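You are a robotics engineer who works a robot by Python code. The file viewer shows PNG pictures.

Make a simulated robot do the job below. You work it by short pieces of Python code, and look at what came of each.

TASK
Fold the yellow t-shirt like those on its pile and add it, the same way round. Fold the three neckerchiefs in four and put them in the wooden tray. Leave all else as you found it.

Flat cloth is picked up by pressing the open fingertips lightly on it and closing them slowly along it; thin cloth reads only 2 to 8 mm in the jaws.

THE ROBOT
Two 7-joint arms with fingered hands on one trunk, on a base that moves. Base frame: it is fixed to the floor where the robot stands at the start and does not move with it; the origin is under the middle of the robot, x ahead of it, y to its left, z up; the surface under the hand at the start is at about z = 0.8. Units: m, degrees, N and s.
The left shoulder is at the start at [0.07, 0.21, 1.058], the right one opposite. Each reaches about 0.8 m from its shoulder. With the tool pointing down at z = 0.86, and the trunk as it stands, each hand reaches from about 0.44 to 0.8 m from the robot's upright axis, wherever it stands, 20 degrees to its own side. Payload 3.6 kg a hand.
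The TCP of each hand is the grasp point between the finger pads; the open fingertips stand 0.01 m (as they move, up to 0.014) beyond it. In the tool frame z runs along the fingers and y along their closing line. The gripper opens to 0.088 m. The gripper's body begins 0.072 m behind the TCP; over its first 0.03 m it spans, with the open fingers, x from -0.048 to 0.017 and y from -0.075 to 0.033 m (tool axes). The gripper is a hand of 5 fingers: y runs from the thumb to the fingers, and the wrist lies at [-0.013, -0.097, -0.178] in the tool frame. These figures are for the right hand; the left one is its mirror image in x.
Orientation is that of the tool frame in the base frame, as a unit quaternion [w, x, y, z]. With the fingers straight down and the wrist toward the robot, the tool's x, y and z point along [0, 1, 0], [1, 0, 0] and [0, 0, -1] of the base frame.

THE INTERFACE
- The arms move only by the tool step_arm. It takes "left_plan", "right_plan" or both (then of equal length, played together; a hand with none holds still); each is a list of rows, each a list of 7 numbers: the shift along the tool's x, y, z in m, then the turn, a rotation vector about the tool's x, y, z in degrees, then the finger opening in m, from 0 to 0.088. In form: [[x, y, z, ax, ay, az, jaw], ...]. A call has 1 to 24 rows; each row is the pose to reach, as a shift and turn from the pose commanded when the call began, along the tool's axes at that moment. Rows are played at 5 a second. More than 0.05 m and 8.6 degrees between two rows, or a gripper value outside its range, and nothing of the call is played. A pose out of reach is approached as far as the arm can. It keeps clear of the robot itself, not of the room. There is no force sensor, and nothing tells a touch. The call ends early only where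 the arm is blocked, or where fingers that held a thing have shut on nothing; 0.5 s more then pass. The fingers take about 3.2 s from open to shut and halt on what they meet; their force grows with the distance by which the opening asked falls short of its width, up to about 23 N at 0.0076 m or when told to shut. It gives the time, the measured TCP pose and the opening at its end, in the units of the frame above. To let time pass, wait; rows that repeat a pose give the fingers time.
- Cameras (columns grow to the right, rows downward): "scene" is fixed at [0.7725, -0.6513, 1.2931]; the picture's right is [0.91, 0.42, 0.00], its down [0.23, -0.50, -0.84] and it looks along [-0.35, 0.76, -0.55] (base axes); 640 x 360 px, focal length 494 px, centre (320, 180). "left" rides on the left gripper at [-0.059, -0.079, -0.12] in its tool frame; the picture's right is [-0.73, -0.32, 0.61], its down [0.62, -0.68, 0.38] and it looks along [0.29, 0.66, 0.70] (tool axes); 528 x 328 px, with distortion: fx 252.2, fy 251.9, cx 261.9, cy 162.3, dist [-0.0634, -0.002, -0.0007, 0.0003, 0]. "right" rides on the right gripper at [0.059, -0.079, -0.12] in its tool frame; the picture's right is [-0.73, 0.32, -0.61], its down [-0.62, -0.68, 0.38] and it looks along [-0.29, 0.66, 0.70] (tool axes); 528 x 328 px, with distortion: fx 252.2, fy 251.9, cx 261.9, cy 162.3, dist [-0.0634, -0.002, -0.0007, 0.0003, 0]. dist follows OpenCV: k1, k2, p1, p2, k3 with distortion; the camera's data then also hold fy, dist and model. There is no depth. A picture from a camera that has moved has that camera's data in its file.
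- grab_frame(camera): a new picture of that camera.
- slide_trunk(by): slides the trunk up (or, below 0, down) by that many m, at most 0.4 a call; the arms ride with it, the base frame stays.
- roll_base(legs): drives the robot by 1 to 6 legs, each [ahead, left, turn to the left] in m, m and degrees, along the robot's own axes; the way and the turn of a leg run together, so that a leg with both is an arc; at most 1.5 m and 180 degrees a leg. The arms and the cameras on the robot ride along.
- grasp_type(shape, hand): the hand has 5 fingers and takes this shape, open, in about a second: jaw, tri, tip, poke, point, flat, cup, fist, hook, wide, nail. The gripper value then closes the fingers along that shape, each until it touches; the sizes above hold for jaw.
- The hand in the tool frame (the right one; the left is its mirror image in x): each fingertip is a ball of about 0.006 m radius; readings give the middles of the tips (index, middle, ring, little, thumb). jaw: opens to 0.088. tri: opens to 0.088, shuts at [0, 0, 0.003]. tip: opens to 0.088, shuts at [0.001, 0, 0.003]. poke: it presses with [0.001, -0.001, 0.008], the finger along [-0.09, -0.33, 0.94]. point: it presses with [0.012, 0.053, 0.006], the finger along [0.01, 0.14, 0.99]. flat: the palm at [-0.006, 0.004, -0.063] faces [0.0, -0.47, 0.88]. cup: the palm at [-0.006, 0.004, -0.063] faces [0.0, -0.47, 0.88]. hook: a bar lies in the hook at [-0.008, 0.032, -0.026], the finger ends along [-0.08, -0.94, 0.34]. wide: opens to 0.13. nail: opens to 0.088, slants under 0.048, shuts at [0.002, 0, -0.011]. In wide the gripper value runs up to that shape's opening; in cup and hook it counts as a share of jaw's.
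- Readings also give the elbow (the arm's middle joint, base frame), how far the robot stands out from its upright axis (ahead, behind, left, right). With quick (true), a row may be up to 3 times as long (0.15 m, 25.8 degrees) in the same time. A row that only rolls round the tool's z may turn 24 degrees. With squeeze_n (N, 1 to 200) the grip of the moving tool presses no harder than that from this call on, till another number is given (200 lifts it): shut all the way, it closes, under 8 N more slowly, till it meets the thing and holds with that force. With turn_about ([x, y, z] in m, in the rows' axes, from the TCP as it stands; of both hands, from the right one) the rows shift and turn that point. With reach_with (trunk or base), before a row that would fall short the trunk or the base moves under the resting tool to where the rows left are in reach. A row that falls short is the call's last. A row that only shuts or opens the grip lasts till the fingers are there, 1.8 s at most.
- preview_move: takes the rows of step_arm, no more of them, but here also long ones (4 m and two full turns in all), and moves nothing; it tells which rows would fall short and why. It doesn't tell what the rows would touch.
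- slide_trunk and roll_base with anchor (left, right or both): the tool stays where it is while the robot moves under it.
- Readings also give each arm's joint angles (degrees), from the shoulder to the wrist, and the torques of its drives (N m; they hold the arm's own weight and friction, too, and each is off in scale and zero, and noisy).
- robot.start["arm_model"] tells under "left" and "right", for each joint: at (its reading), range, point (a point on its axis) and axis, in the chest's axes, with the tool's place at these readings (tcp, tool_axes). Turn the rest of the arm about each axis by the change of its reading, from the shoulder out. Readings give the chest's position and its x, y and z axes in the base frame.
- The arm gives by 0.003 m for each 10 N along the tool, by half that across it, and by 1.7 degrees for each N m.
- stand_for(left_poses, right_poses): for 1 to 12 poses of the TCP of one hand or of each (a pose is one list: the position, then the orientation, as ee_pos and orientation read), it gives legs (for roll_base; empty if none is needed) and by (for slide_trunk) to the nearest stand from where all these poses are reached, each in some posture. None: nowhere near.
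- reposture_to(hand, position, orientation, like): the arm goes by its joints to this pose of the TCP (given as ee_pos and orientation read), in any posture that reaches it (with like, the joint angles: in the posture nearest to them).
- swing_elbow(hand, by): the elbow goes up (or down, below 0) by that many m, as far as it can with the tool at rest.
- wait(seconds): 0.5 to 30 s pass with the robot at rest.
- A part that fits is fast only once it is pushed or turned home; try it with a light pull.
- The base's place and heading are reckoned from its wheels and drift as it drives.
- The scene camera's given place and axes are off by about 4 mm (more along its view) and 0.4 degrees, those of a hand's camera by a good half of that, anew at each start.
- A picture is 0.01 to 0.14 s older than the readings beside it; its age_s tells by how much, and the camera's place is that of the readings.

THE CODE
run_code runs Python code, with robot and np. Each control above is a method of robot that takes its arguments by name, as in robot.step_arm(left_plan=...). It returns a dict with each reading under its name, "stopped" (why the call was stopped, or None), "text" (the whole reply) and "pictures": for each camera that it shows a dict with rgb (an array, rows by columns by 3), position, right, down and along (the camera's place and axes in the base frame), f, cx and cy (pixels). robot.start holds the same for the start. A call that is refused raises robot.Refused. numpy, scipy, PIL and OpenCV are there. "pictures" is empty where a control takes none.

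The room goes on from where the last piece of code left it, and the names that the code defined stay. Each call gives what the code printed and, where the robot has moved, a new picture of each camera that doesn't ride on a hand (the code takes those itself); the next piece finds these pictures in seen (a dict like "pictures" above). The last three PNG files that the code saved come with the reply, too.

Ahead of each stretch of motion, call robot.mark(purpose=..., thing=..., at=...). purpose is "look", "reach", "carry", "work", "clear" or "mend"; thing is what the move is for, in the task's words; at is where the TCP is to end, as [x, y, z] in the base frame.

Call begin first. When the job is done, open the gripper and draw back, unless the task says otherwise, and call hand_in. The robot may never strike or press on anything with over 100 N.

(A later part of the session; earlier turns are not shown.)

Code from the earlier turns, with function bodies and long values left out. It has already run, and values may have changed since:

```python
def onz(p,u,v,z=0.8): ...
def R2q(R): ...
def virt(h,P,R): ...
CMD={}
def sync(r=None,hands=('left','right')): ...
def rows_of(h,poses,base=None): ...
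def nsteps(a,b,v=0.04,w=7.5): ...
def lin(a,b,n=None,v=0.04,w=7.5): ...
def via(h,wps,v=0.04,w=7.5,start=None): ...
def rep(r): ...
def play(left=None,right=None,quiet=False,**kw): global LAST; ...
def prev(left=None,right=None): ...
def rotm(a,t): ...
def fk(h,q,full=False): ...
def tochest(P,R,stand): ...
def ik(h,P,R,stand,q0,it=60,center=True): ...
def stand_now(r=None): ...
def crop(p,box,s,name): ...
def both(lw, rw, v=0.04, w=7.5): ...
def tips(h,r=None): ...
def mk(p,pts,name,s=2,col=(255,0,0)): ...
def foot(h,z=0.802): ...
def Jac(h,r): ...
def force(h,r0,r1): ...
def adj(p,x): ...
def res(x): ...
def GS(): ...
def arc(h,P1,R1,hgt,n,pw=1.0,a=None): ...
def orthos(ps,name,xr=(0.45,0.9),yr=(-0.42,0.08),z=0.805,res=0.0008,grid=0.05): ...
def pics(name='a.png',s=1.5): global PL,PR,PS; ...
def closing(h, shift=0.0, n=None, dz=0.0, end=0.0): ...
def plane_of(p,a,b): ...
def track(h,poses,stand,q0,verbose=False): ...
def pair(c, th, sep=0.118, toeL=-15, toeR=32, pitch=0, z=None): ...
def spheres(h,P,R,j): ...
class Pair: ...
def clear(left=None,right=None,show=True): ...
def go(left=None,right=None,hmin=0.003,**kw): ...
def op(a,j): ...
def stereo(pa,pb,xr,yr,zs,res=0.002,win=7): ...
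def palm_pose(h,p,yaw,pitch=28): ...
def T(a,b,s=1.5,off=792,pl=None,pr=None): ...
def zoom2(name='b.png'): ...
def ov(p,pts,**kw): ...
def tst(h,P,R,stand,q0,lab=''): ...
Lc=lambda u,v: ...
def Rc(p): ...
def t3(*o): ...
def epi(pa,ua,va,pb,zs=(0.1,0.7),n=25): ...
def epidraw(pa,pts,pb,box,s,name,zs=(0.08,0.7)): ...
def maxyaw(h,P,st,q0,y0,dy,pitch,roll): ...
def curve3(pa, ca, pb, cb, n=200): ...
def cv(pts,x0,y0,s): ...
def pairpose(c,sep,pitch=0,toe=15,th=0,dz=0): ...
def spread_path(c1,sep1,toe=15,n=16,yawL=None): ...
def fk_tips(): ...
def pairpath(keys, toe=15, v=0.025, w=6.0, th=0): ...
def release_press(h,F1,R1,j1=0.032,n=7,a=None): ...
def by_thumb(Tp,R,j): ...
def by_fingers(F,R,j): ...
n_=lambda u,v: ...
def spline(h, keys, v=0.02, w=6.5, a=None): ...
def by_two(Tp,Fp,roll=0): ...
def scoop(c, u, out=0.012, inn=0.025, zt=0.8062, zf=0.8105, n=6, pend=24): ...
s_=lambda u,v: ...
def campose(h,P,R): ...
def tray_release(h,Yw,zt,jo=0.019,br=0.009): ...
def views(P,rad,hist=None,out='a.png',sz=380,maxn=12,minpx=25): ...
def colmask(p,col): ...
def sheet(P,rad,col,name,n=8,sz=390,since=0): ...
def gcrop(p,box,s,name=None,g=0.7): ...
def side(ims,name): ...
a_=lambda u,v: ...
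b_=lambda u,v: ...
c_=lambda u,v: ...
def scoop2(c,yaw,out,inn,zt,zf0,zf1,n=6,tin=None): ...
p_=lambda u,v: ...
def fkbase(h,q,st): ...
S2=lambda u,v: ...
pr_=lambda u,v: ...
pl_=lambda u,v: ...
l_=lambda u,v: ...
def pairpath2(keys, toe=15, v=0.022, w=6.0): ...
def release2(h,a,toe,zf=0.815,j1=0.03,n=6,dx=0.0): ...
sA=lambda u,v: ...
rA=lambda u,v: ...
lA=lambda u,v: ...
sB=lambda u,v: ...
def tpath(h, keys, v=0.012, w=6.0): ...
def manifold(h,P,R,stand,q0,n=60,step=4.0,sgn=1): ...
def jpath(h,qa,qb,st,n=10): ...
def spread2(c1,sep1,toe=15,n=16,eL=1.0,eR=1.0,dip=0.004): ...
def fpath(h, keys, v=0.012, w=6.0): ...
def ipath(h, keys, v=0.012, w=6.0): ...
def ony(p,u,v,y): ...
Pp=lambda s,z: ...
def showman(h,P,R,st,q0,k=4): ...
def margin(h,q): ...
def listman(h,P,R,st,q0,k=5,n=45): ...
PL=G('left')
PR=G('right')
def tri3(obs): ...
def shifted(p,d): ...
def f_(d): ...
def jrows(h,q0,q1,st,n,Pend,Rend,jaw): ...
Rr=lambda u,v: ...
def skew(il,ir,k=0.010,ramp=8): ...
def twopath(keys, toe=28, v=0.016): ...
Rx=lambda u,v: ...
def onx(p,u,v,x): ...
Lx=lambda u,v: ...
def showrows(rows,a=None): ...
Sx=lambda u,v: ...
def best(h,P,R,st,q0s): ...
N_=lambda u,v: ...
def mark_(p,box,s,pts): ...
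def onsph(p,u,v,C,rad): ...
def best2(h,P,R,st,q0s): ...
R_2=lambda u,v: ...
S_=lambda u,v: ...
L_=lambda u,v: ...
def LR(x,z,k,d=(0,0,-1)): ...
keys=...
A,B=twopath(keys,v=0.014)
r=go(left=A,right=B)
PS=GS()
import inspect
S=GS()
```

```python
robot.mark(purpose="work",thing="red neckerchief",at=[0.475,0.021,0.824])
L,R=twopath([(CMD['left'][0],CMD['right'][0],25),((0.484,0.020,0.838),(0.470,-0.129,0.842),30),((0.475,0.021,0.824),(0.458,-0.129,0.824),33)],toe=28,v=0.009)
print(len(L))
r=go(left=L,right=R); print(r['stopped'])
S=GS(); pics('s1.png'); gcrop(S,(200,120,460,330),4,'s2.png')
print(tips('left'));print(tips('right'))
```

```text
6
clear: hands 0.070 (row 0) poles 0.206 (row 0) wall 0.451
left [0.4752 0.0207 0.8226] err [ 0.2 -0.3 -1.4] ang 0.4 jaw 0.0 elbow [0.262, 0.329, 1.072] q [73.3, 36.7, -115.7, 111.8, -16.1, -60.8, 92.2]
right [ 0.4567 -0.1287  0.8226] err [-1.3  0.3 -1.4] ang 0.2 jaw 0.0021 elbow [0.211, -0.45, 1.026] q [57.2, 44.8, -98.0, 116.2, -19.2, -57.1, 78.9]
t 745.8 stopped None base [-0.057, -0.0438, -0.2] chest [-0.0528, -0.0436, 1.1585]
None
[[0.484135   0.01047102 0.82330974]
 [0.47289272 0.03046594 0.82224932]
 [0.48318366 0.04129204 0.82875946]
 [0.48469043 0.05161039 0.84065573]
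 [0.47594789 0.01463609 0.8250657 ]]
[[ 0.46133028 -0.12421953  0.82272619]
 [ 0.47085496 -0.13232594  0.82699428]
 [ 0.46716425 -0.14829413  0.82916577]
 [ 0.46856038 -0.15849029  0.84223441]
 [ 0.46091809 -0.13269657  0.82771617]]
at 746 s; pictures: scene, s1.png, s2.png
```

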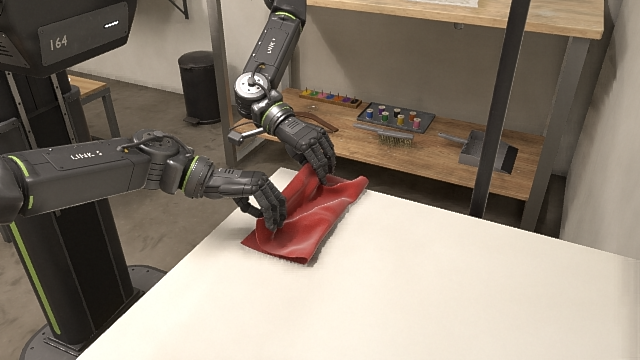

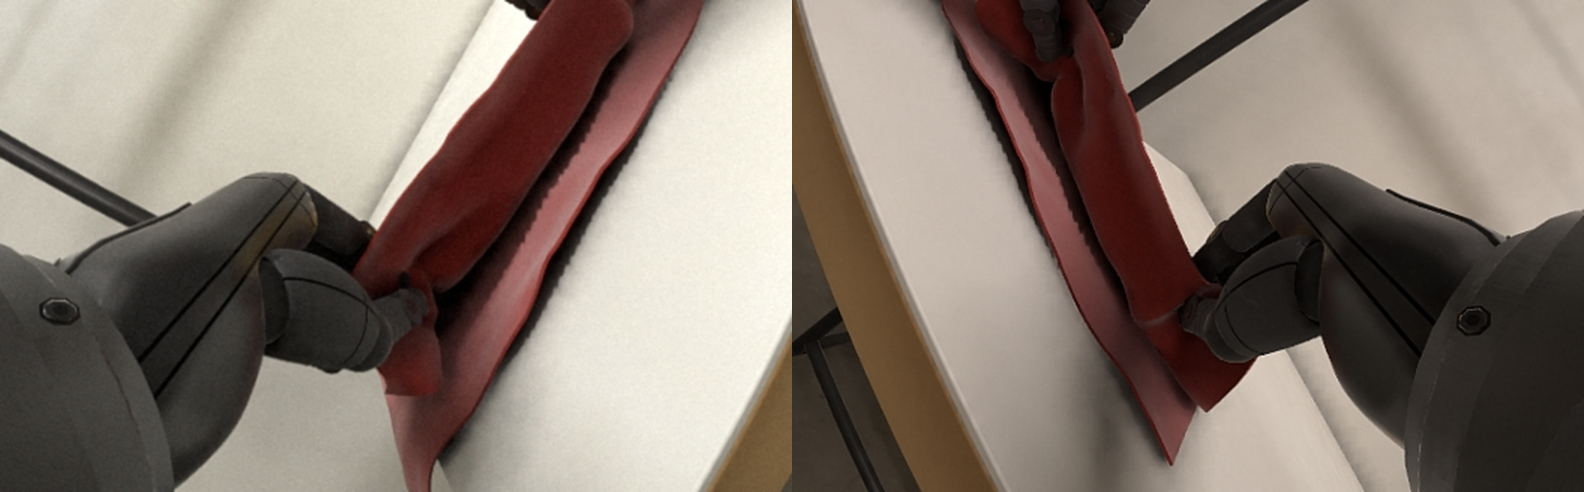

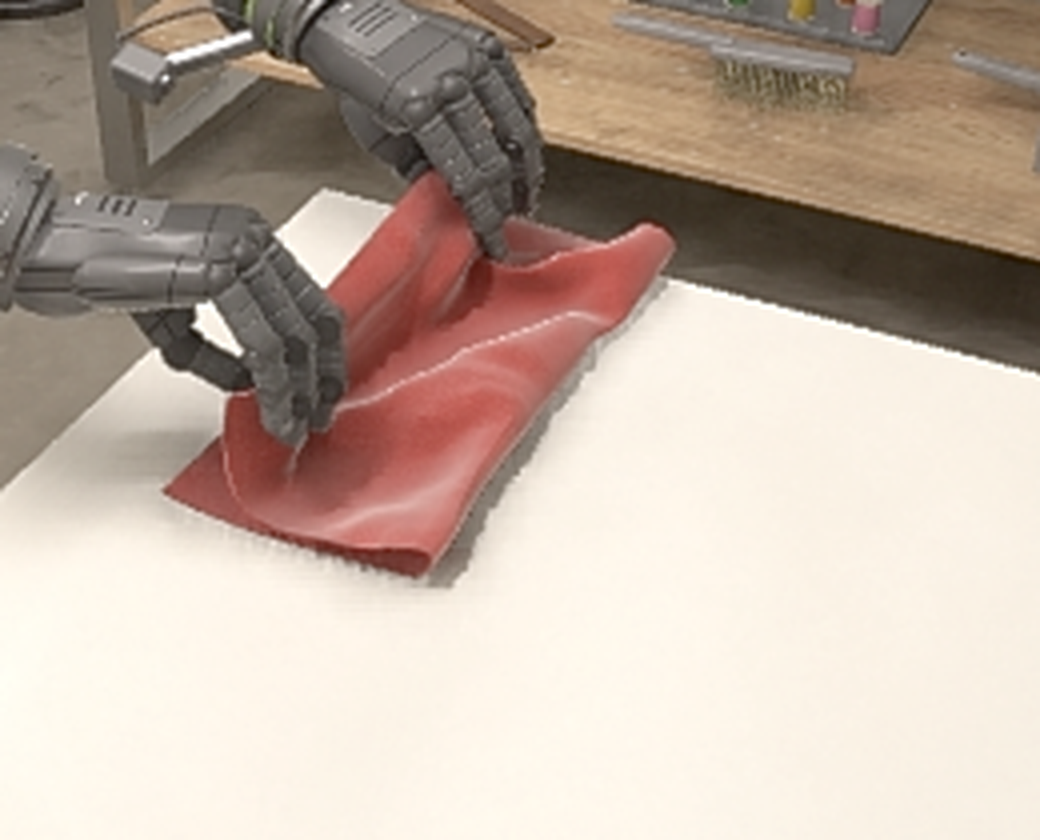

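```python
Lr=release2('left',CMD['left'],-28,zf=0.822,j1=0.034,n=8)
Rr=release2('right',CMD['right'],28,zf=0.822,j1=0.032,n=8)
showrows(Lr,CMD['left']); showrows(Rr,CMD['right'])
for (P,R_,j) in Lr:
    print(np.round(P+R_.apply([0,-0.007-j/2*0.98,0.003]),3), np.round(P+R_.apply([0,0.006+j/2,0.0035]),3))
print([np.round(onz(S,200+425/4,120+575/4,z),3) for z in (0.803,0.81)],[np.round(onz(S,200+435/4,120+555/4,z),3) for z in (0.803,0.81)])
```

```text
[0.473 0.022 0.824] 0.004 thumb [0.4677 0.0258 0.8191] fing [0.481 0.018 0.824] 0.002 8.0
[0.472 0.023 0.824] 0.008 thumb [0.4636 0.0278 0.8197] fing [0.481 0.018 0.824] 0.002 8.0
[0.47  0.024 0.825] 0.013 thumb [0.4595 0.0298 0.8215] fing [0.481 0.018 0.824] 0.002 8.0
[0.468 0.025 0.826] 0.017 thumb [0.4557 0.0317 0.8244] fing [0.481 0.018 0.823] 0.002 8.0
[0.467 0.026 0.828] 0.021 thumb [0.4522 0.0337 0.8271] fing [0.481 0.018 0.823] 0.002 5.6
[0.465 0.027 0.828] 0.026 thumb [0.4485 0.0357 0.8273] fing [0.481 0.018 0.823] 0.002 0.0
[0.463 0.028 0.828] 0.03 thumb [0.4447 0.0376 0.8274] fing [0.481 0.018 0.823] 0.002 0.0
[0.461 0.029 0.827] 0.034 thumb [0.441  0.0396 0.8275] fing [0.481 0.018 0.822] 0.002 0.0
[ 0.456 -0.13   0.824] 0.004 thumb [ 0.4509 -0.1337  0.8191] fing [ 0.464 -0.126  0.824] 0.002 8.0
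[ 0.455 -0.131  0.824] 0.008 thumb [ 0.447  -0.1356  0.8199] fing [ 0.464 -0.126  0.824] 0.002 8.0
[ 0.453 -0.132  0.825] 0.012 thumb [ 0.4432 -0.1375  0.8216] fing [ 0.464 -0.126  0.824] 0.002 8.0
[ 0.452 -0.133  0.826] 0.016 thumb [ 0.4396 -0.1393  0.8244] fing [ 0.464 -0.126  0.823] 0.002 8.0
[ 0.451 -0.134  0.828] 0.02 thumb [ 0.4363 -0.1411  0.827 ] fing [ 0.464 -0.126  0.823] 0.002 5.6
[ 0.449 -0.134  0.828] 0.024 thumb [ 0.4328 -0.143   0.8271] fing [ 0.464 -0.126  0.823] 0.002 0.0
[ 0.447 -0.135  0.827] 0.028 thumb [ 0.4293 -0.1448  0.8272] fing [ 0.464 -0.126  0.823] 0.002 0.0
[ 0.445 -0.136  0.827] 0.032 thumb [ 0.4258 -0.1467  0.8273] fing [ 0.464 -0.126  0.822] 0.002 0.0
[0.467 0.026 0.818] [0.481 0.018 0.824]
[0.463 0.028 0.819] [0.481 0.018 0.823]
[0.459 0.03  0.82 ] [0.481 0.018 0.823]
[0.455 0.032 0.823] [0.481 0.018 0.823]
[0.451 0.034 0.826] [0.481 0.018 0.823]
[0.448 0.036 0.826] [0.481 0.018 0.822]
[0.444 0.038 0.826] [0.481 0.018 0.822]
[0.44  0.04  0.827] [0.481 0.018 0.822]
[array([ 0.534, -0.169,  0.803]), array([ 0.538, -0.176,  0.81 ])] [array([ 0.533, -0.158,  0.803]), array([ 0.536, -0.165,  0.81 ])]
at 746 s; pictures: none, as the robot has not moved
```

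```python
robot.mark(purpose="clear",thing="red neckerchief",at=[0.461,0.029,0.827])
r=go(left=Lr,right=Rr); print(r['stopped'])
S=GS(); pics('s1.png'); gcrop(S,(200,120,460,330),4,'s2.png')
print(tips('left'));print(tips('right'))
```

```text
clear: hands 0.071 (row 4) poles 0.206 (row 4) wall 0.453
left [0.4622 0.0287 0.8263] err [ 0.8 -0.1 -1.2] ang 0.5 jaw 0.0339 elbow [0.289, 0.308, 1.162] q [94.1, 31.9, -122.4, 103.8, 51.2, -40.9, 66.5]
right [ 0.4453 -0.1367  0.8266] err [ 0.  -0.4 -0.8] ang 0.5 jaw 0.0301 elbow [0.255, -0.437, 1.102] q [78.4, 41.6, -102.5, 108.5, 48.2, -52.2, 54.0]
t 748.0 stopped None base [-0.057, -0.0438, -0.2] chest [-0.0522, -0.0436, 1.1578]
None
[[0.47970566 0.01370428 0.82213223]
 [0.48679382 0.02602166 0.82085938]
 [0.4933272  0.03884292 0.82396584]
 [0.50191887 0.04903642 0.83463194]
 [0.44121148 0.04071632 0.82527039]]
[[ 0.46156551 -0.12283121  0.82015409]
 [ 0.46857241 -0.13461064  0.82205365]
 [ 0.47570578 -0.14654764  0.82435219]
 [ 0.48409532 -0.15596074  0.83426729]
 [ 0.42537659 -0.14700368  0.82513644]]
at 748 s; pictures: scene, s1.png, s2.png
```

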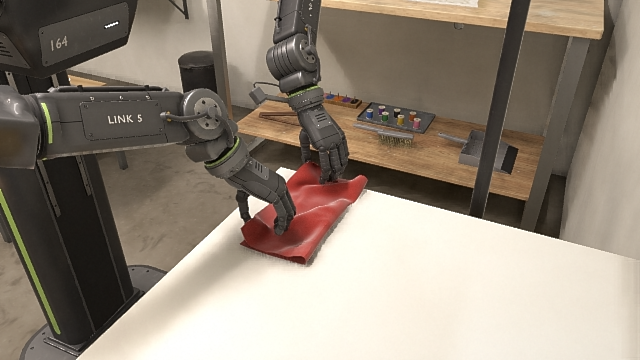

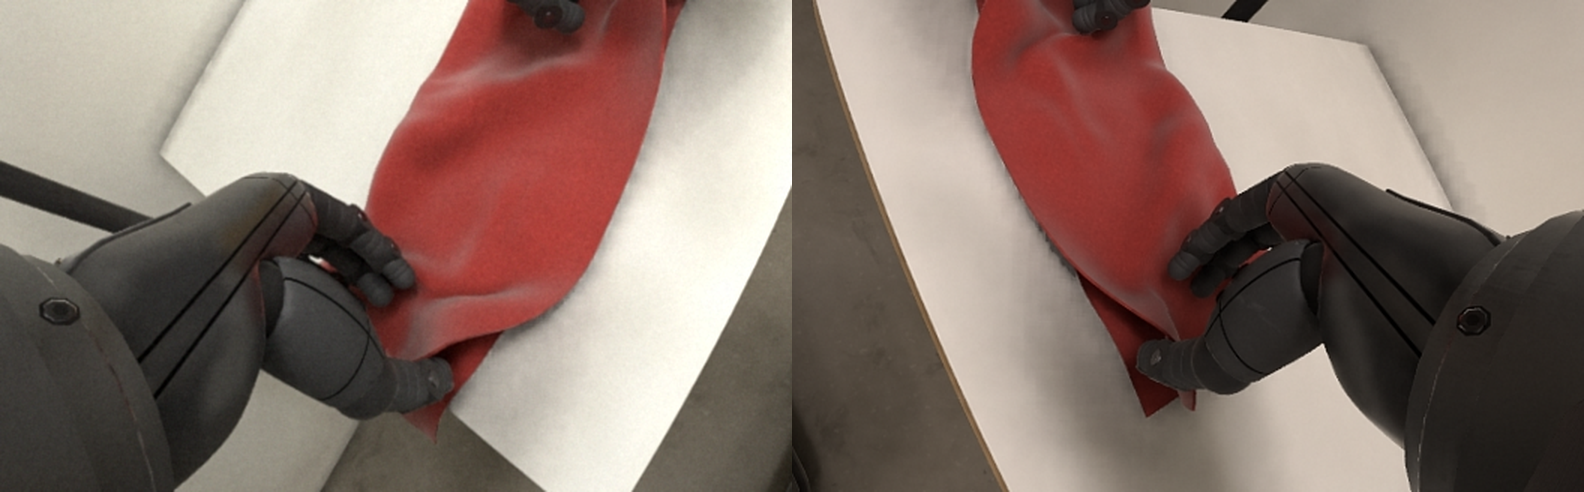

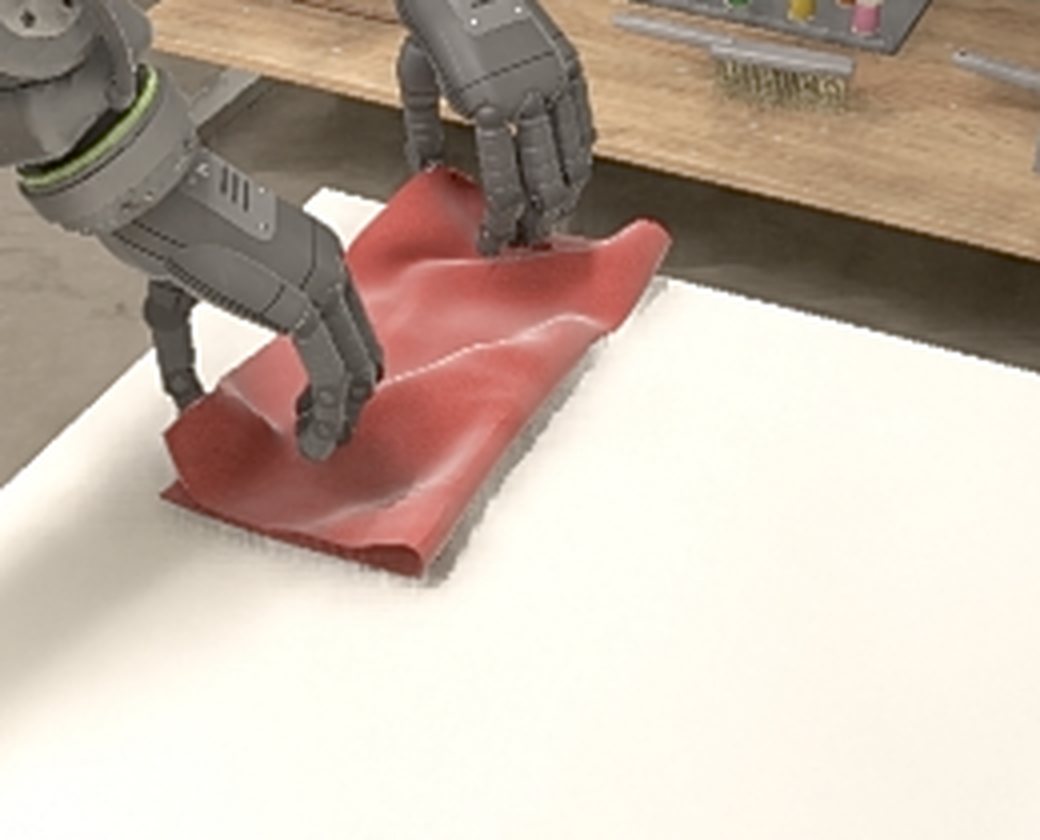

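```python
a=gcrop(PL,(210,150,370,310),5); b=gcrop(PR,(170,140,330,300),5)
side([a,b],'s1.png')
gcrop(S,(225,140,385,280),7,'s2.png')
```

```text
at 748 s; pictures: s1.png, s2.png
```

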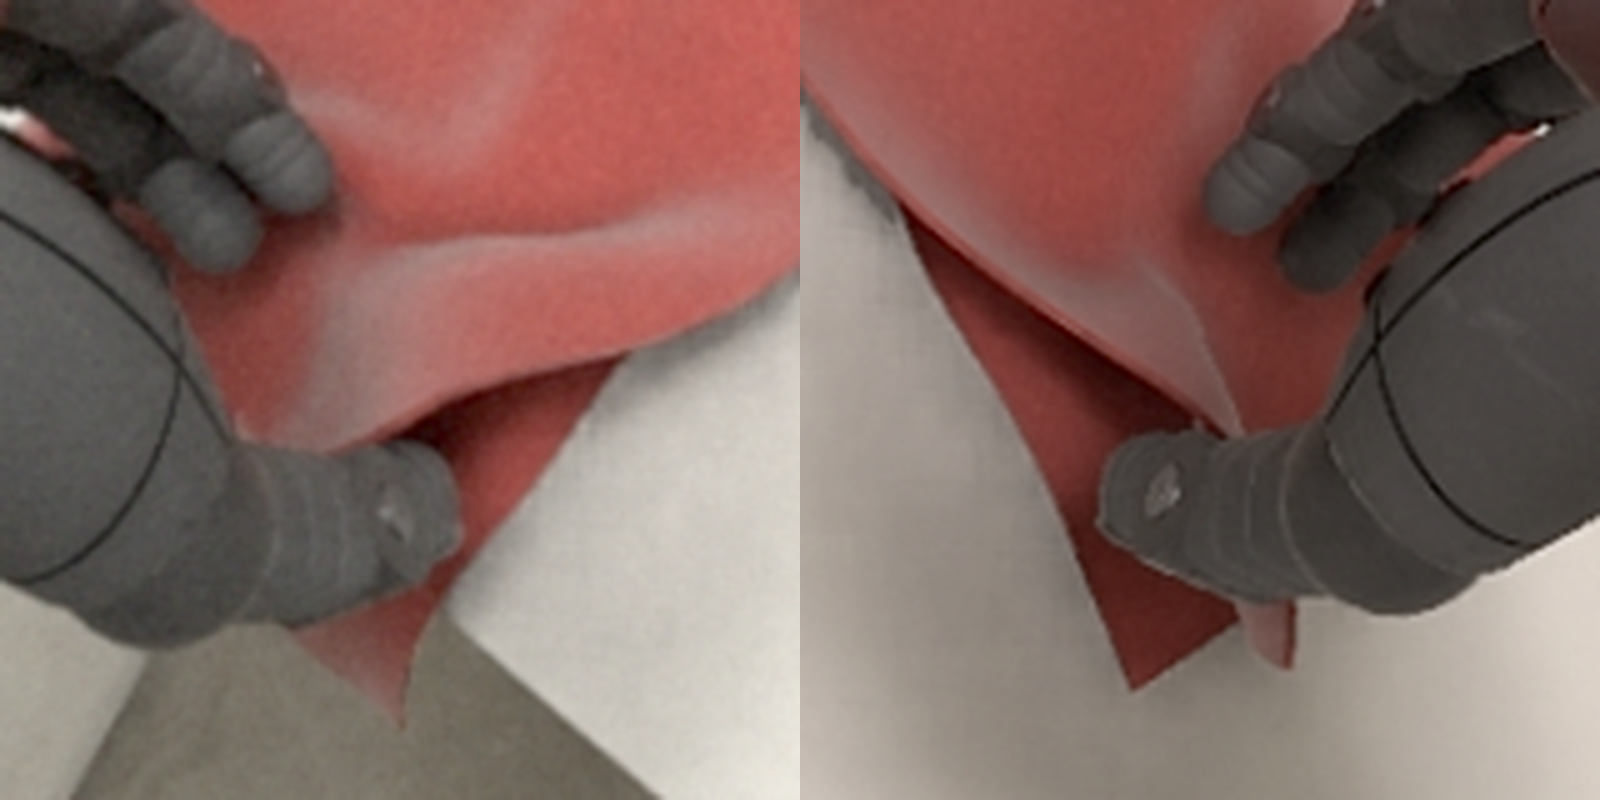

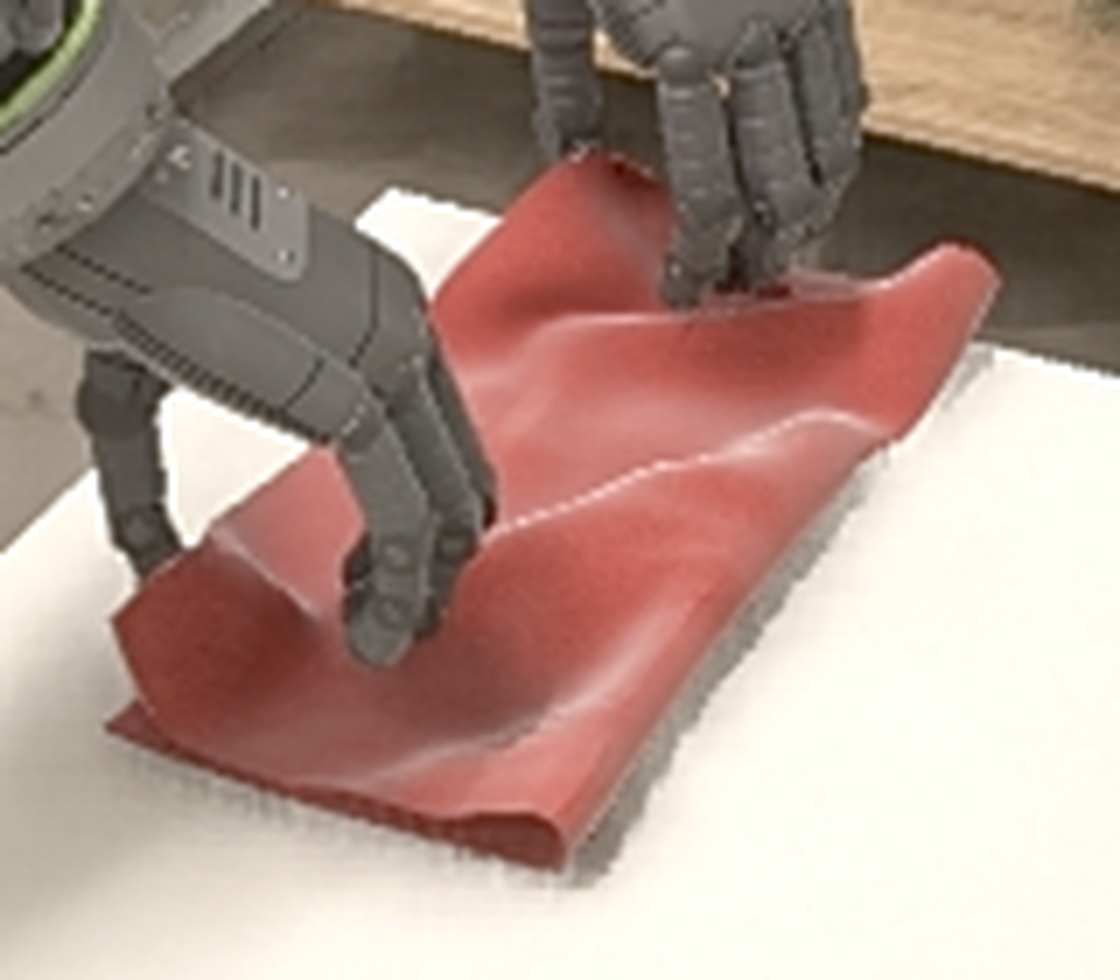

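```python
def open_more(h,j1,n,dz=0.0):
    P,R_,j0=CMD[h]
    F0=P+R_.apply([0,0.006+j0/2,0.0035])
    o=[]
    for t in np.arange(1,n+1)/n:
        j=j0+(j1-j0)*t
        o.append((F0+[0,0,dz*t]-R_.apply([0,0.006+j/2,0.0035]),R_,j))
    return o
Lr=open_more('left',0.060,5,0.002); Rr=open_more('right',0.052,5,0.002)
showrows(Lr,CMD['left'])
robot.mark(purpose="clear",thing="red neckerchief",at=[float(v) for v in Lr[-1][0]])
r=go(left=Lr,right=Rr); print(r['stopped'])
S=GS(); pics('s1.png'); gcrop(S,(200,120,460,330),4,'s2.png')
```

```text
[0.459 0.03  0.828] 0.039 thumb [0.4364 0.0421 0.8284] fing [0.481 0.018 0.823] 0.003 0.0
[0.457 0.031 0.829] 0.044 thumb [0.4319 0.0445 0.8292] fing [0.481 0.018 0.823] 0.003 0.0
[0.455 0.032 0.829] 0.05 thumb [0.4273 0.0469 0.8301] fing [0.481 0.018 0.824] 0.003 0.0
[0.452 0.034 0.83 ] 0.055 thumb [0.4227 0.0494 0.8309] fing [0.481 0.018 0.824] 0.003 0.0
[0.45  0.035 0.831] 0.06 thumb [0.4181 0.0518 0.8318] fing [0.481 0.018 0.824] 0.003 0.0
clear: hands 0.078 (row 0) poles 0.207 (row 0) wall 0.453
left [0.4511 0.035  0.8291] err [ 1.1  0.1 -1.5] ang 0.5 jaw 0.0602 elbow [0.283, 0.318, 1.163] q [94.3, 34.0, -122.4, 107.1, 49.6, -42.1, 67.6]
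right [ 0.4359 -0.1414  0.829 ] err [-0.6 -0.4 -1.3] ang 0.5 jaw 0.0525 elbow [0.25, -0.444, 1.103] q [78.3, 43.3, -102.4, 111.1, 47.4, -53.0, 54.8]
t 749.5 stopped None base [-0.057, -0.0438, -0.2] chest [-0.0522, -0.0436, 1.1578]
None
at 749 s; pictures: scene, s1.png, s2.png
```

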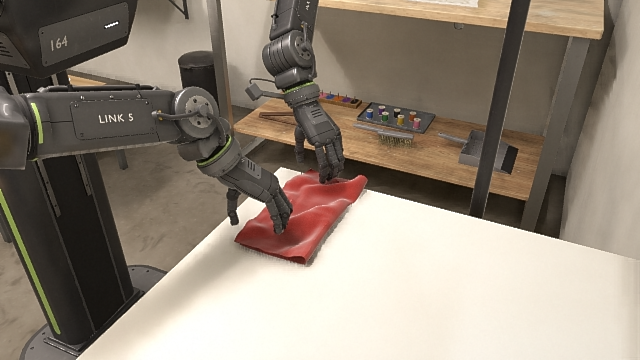

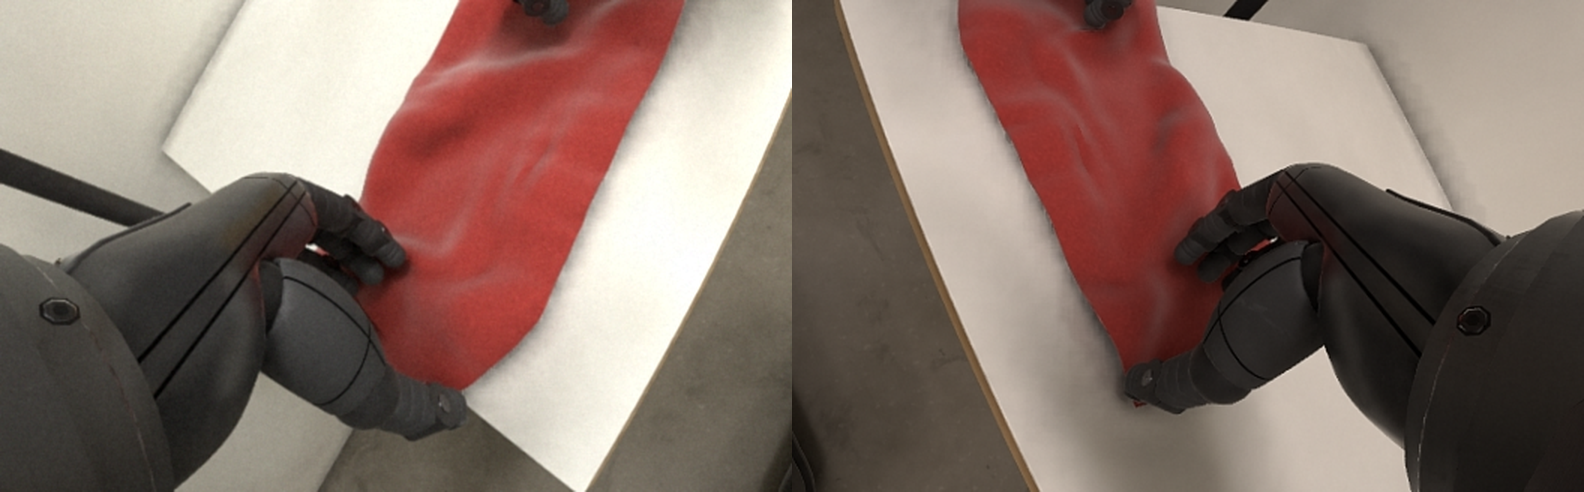

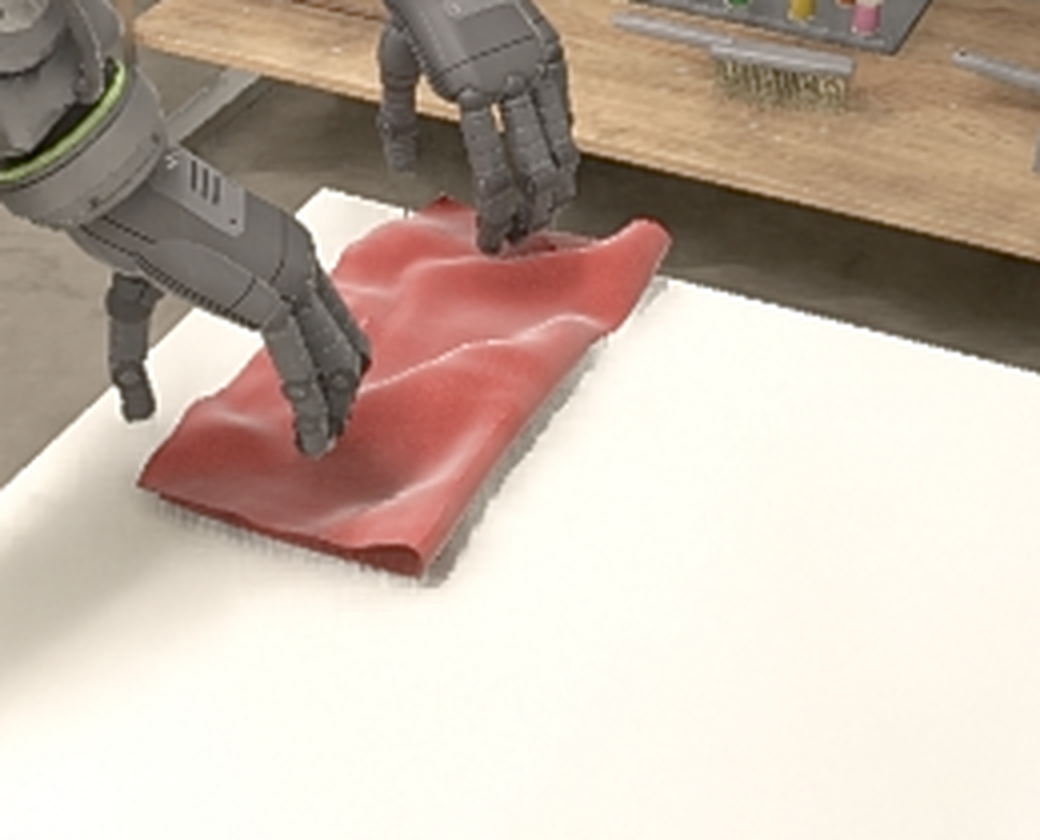

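```python
PLc=CMD['left'][0]; PRc=CMD['right'][0]
KL=[(PLc,(-28,-5,0),0.06),(PLc+[0,0.002,0.03],(-30,-3,0),0.058),((0.465,0.085,0.895),(-60,18,0),0.05),((0.478,0.112,0.875),(-90,40,0),0.044)]
KR=[(PRc,(28,-5,0),0.052),(PRc+[0,-0.002,0.03],(30,-5,0),0.05),((0.455,-0.22,0.915),(60,-4,0),0.04),((0.47,-0.33,0.935),(88,-3,0),0.03)]
Lr=spline('left',KL,v=0.02,w=7); Rr=spline('right',KR,v=0.02,w=7)
print(len(Lr),len(Rr))
showrows(Lr,CMD['left']); showrows(Rr,CMD['right'])
n=max(len(Lr),len(Rr))
Lr=Lr+[Lr[-1]]*(n-len(Lr)); Rr=Rr+[Rr[-1]]*(n-len(Rr))
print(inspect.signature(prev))
print(prev(left=Lr,right=Rr))
```

```text
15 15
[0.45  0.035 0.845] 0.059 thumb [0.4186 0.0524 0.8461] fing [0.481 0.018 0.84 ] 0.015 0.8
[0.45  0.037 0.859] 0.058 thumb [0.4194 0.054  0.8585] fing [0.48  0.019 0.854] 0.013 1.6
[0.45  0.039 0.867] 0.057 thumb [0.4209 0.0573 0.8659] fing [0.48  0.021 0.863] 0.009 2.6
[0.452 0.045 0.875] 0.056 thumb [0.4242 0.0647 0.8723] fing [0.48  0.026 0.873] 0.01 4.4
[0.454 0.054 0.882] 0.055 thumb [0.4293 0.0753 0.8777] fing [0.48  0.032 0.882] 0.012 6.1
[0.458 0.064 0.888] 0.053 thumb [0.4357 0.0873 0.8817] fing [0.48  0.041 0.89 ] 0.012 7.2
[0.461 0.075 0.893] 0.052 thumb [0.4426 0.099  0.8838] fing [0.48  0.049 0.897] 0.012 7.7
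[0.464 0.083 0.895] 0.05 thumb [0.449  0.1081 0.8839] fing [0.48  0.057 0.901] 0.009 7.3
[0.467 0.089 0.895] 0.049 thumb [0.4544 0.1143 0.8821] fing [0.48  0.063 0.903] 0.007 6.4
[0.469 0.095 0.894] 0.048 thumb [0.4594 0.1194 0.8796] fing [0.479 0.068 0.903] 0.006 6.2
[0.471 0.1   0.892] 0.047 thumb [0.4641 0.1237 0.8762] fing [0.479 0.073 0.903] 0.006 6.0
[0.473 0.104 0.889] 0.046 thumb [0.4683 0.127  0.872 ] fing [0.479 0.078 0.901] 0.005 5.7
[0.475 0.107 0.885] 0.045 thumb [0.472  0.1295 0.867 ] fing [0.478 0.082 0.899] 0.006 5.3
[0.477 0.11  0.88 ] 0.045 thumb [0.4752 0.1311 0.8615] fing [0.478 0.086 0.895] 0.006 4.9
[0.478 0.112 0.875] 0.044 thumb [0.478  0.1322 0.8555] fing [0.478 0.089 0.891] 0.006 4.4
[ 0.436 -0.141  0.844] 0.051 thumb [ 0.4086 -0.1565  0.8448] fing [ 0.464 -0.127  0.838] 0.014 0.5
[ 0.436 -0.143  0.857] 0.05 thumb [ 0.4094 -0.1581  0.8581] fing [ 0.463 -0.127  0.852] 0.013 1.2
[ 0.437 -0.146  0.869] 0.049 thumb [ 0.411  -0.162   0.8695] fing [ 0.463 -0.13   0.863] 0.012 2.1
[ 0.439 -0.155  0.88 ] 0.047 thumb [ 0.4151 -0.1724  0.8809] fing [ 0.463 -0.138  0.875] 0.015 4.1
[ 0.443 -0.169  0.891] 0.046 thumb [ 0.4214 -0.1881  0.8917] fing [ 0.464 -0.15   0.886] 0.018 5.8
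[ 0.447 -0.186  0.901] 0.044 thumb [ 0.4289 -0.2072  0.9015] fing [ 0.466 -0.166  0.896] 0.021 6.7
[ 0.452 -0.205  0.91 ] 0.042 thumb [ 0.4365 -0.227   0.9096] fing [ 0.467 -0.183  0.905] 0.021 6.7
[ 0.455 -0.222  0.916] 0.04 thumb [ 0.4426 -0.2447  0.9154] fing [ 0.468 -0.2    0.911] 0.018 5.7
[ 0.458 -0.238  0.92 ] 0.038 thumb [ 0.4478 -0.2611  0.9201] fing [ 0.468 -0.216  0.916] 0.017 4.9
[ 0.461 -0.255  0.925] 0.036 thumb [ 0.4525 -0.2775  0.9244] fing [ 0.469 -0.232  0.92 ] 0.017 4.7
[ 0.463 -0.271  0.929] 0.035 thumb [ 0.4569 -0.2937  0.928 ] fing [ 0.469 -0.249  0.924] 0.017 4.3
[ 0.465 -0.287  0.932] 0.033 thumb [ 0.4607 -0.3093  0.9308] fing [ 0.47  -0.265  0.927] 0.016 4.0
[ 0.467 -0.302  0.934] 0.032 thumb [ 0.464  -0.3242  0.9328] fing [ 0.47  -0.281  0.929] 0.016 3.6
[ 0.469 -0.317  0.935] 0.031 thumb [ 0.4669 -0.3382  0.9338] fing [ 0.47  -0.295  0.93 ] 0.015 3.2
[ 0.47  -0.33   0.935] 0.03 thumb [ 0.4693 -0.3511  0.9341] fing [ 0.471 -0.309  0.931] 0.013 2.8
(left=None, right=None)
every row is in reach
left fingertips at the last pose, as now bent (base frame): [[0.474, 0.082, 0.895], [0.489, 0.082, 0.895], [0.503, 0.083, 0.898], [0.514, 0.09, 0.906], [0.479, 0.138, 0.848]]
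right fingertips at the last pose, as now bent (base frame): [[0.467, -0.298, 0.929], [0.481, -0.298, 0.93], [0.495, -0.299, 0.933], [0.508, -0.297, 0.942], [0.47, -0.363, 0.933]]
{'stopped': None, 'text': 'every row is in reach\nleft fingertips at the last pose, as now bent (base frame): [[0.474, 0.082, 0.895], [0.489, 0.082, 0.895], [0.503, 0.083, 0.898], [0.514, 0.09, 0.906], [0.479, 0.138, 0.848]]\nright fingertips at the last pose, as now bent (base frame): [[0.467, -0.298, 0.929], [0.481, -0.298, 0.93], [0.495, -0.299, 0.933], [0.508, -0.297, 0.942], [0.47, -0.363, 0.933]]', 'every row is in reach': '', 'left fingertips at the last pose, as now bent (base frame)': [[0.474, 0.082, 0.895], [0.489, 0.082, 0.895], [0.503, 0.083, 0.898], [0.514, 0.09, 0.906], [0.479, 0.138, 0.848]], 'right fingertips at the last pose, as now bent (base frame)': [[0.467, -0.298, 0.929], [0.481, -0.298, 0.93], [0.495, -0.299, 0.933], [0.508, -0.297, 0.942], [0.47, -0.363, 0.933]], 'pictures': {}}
at 749 s; pictures: scene
```

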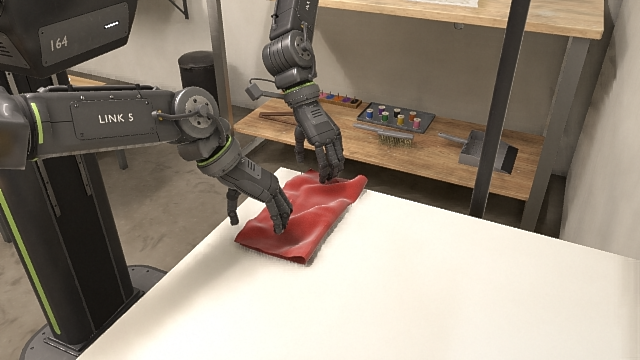

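```python
robot.mark(purpose="reach",thing="red neckerchief",at=[0.478,0.112,0.875])
r=go(left=Lr,right=Rr); print(r['stopped'])
S=GS(); pics('s1.png'); gcrop(S,(200,120,460,330),4,'s2.png')
orthos([S,PL,PR],'s3.png',(0.36,0.62),(-0.22,0.14),0.808,0.0006,0.02)
```

```text
clear: hands 0.090 (row 0) poles 0.195 (row 14) wall 0.424
left [0.4787 0.1118 0.8736] err [ 0.7 -0.2 -1.4] ang 0.4 jaw 0.0441 elbow [0.254, 0.356, 1.116] q [83.7, 42.5, -123.5, 65.3, 13.8, 66.4, 55.6]
right [ 0.4704 -0.3305  0.9346] err [ 0.4 -0.5 -0.4] ang 0.3 jaw 0.0304 elbow [0.197, -0.501, 1.144] q [85.6, 58.6, -90.6, 80.9, 120.6, -72.8, -72.4]
t 753.1 stopped None base [-0.057, -0.0438, -0.2] chest [-0.0521, -0.0438, 1.1583]
None
at 753 s; pictures: scene, s1.png, s2.png, s3.png
```

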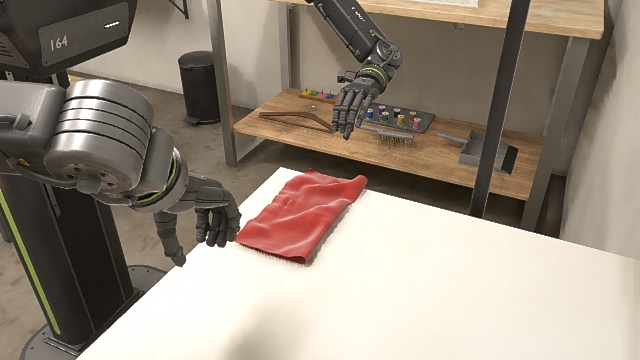

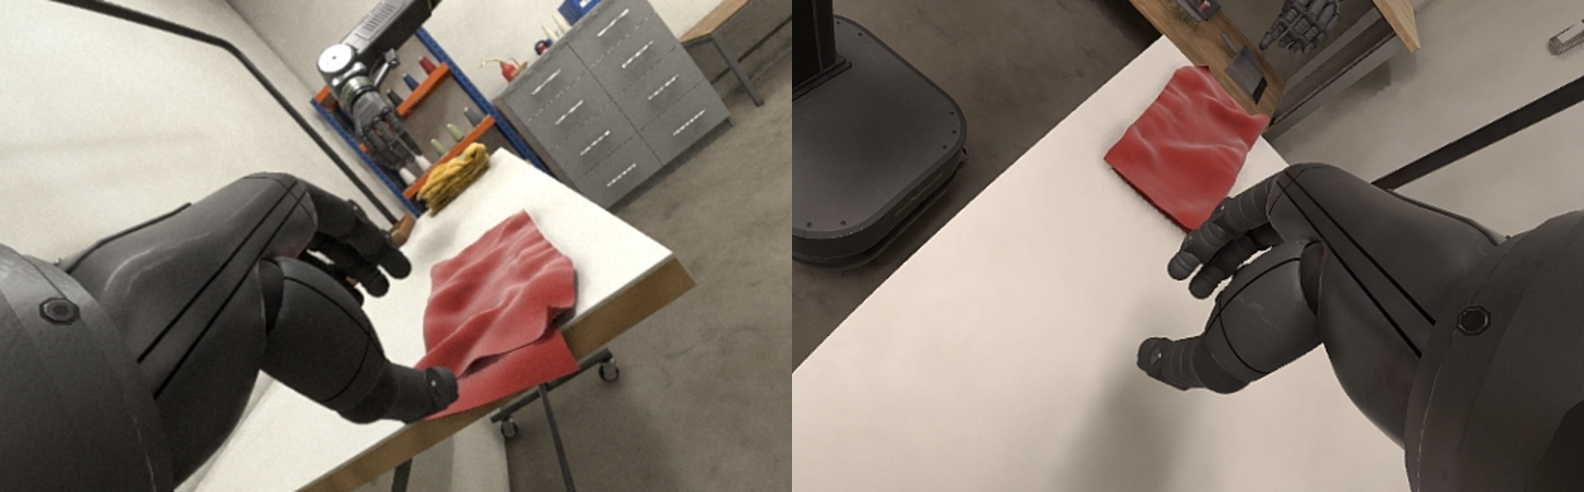

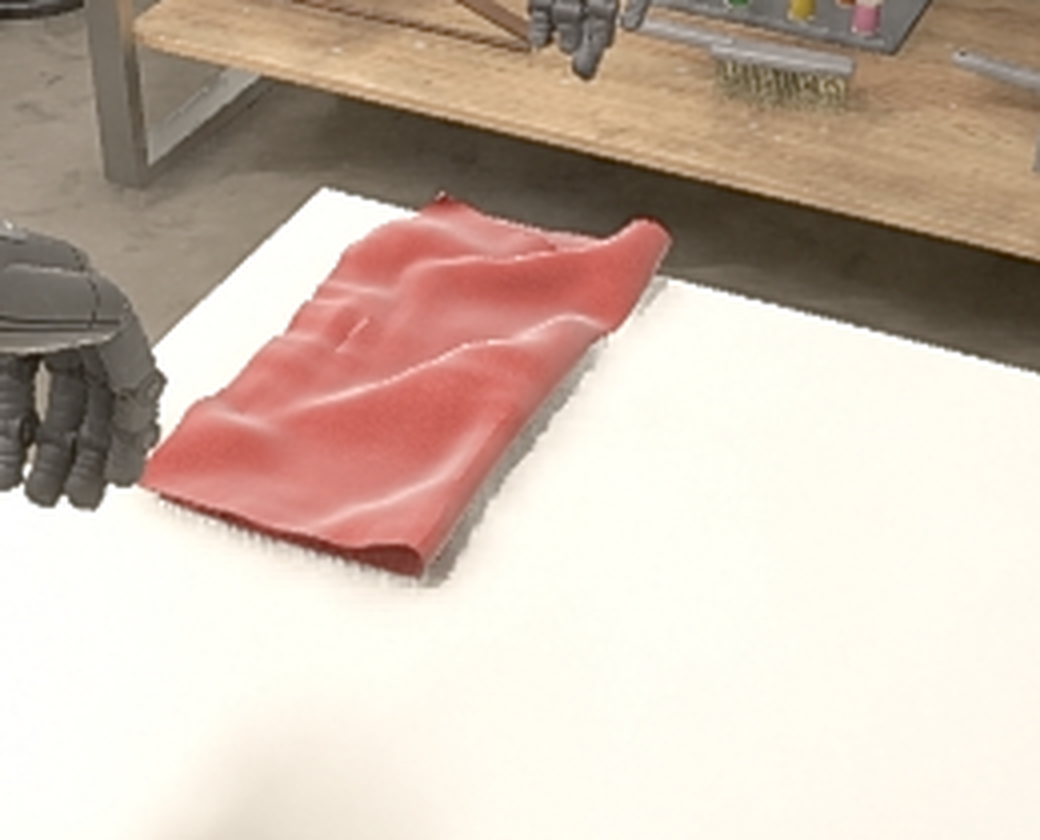

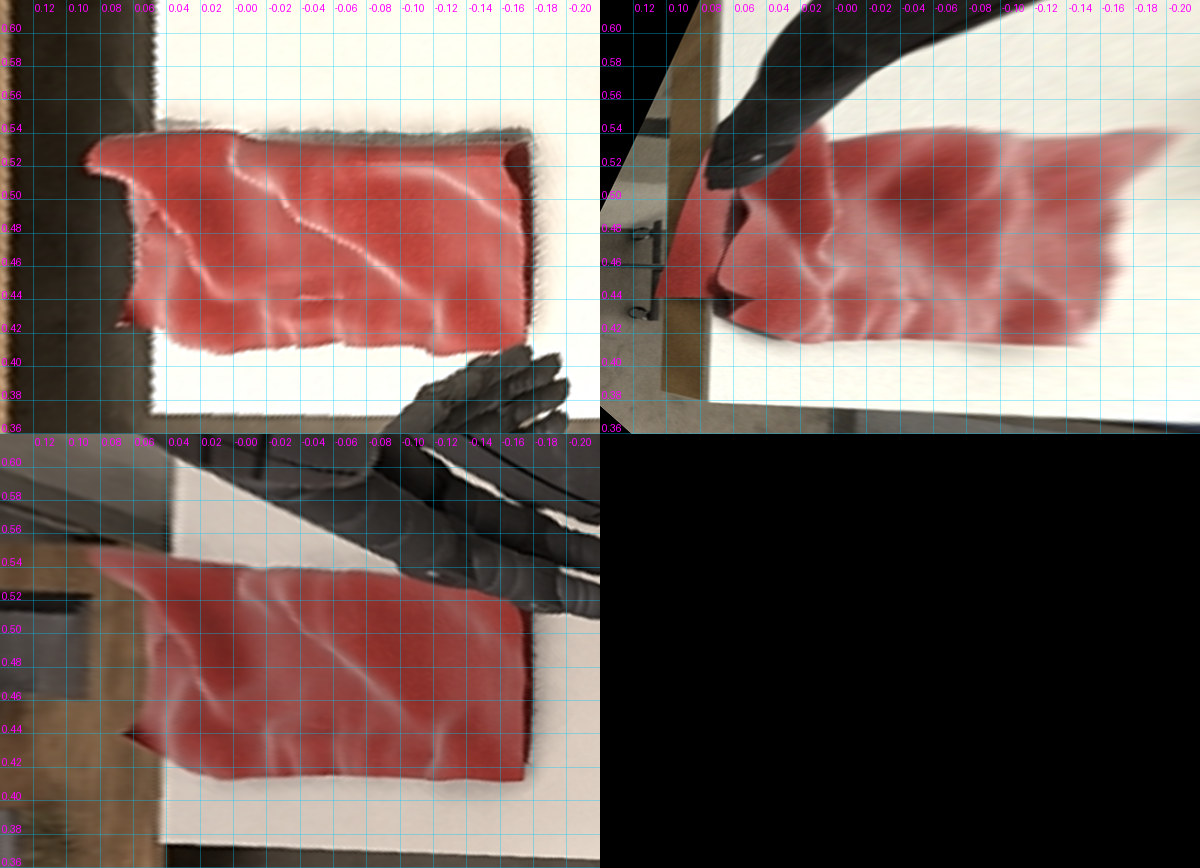

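```python
gcrop(PL,(260,160,410,300),8,'s1.png')
gcrop(PR,(220,25,340,125),10,'s2.png')
gcrop(S,(270,155,380,225),11,'s3.png')
```

```text
at 753 s; pictures: s1.png, s2.png, s3.png
```

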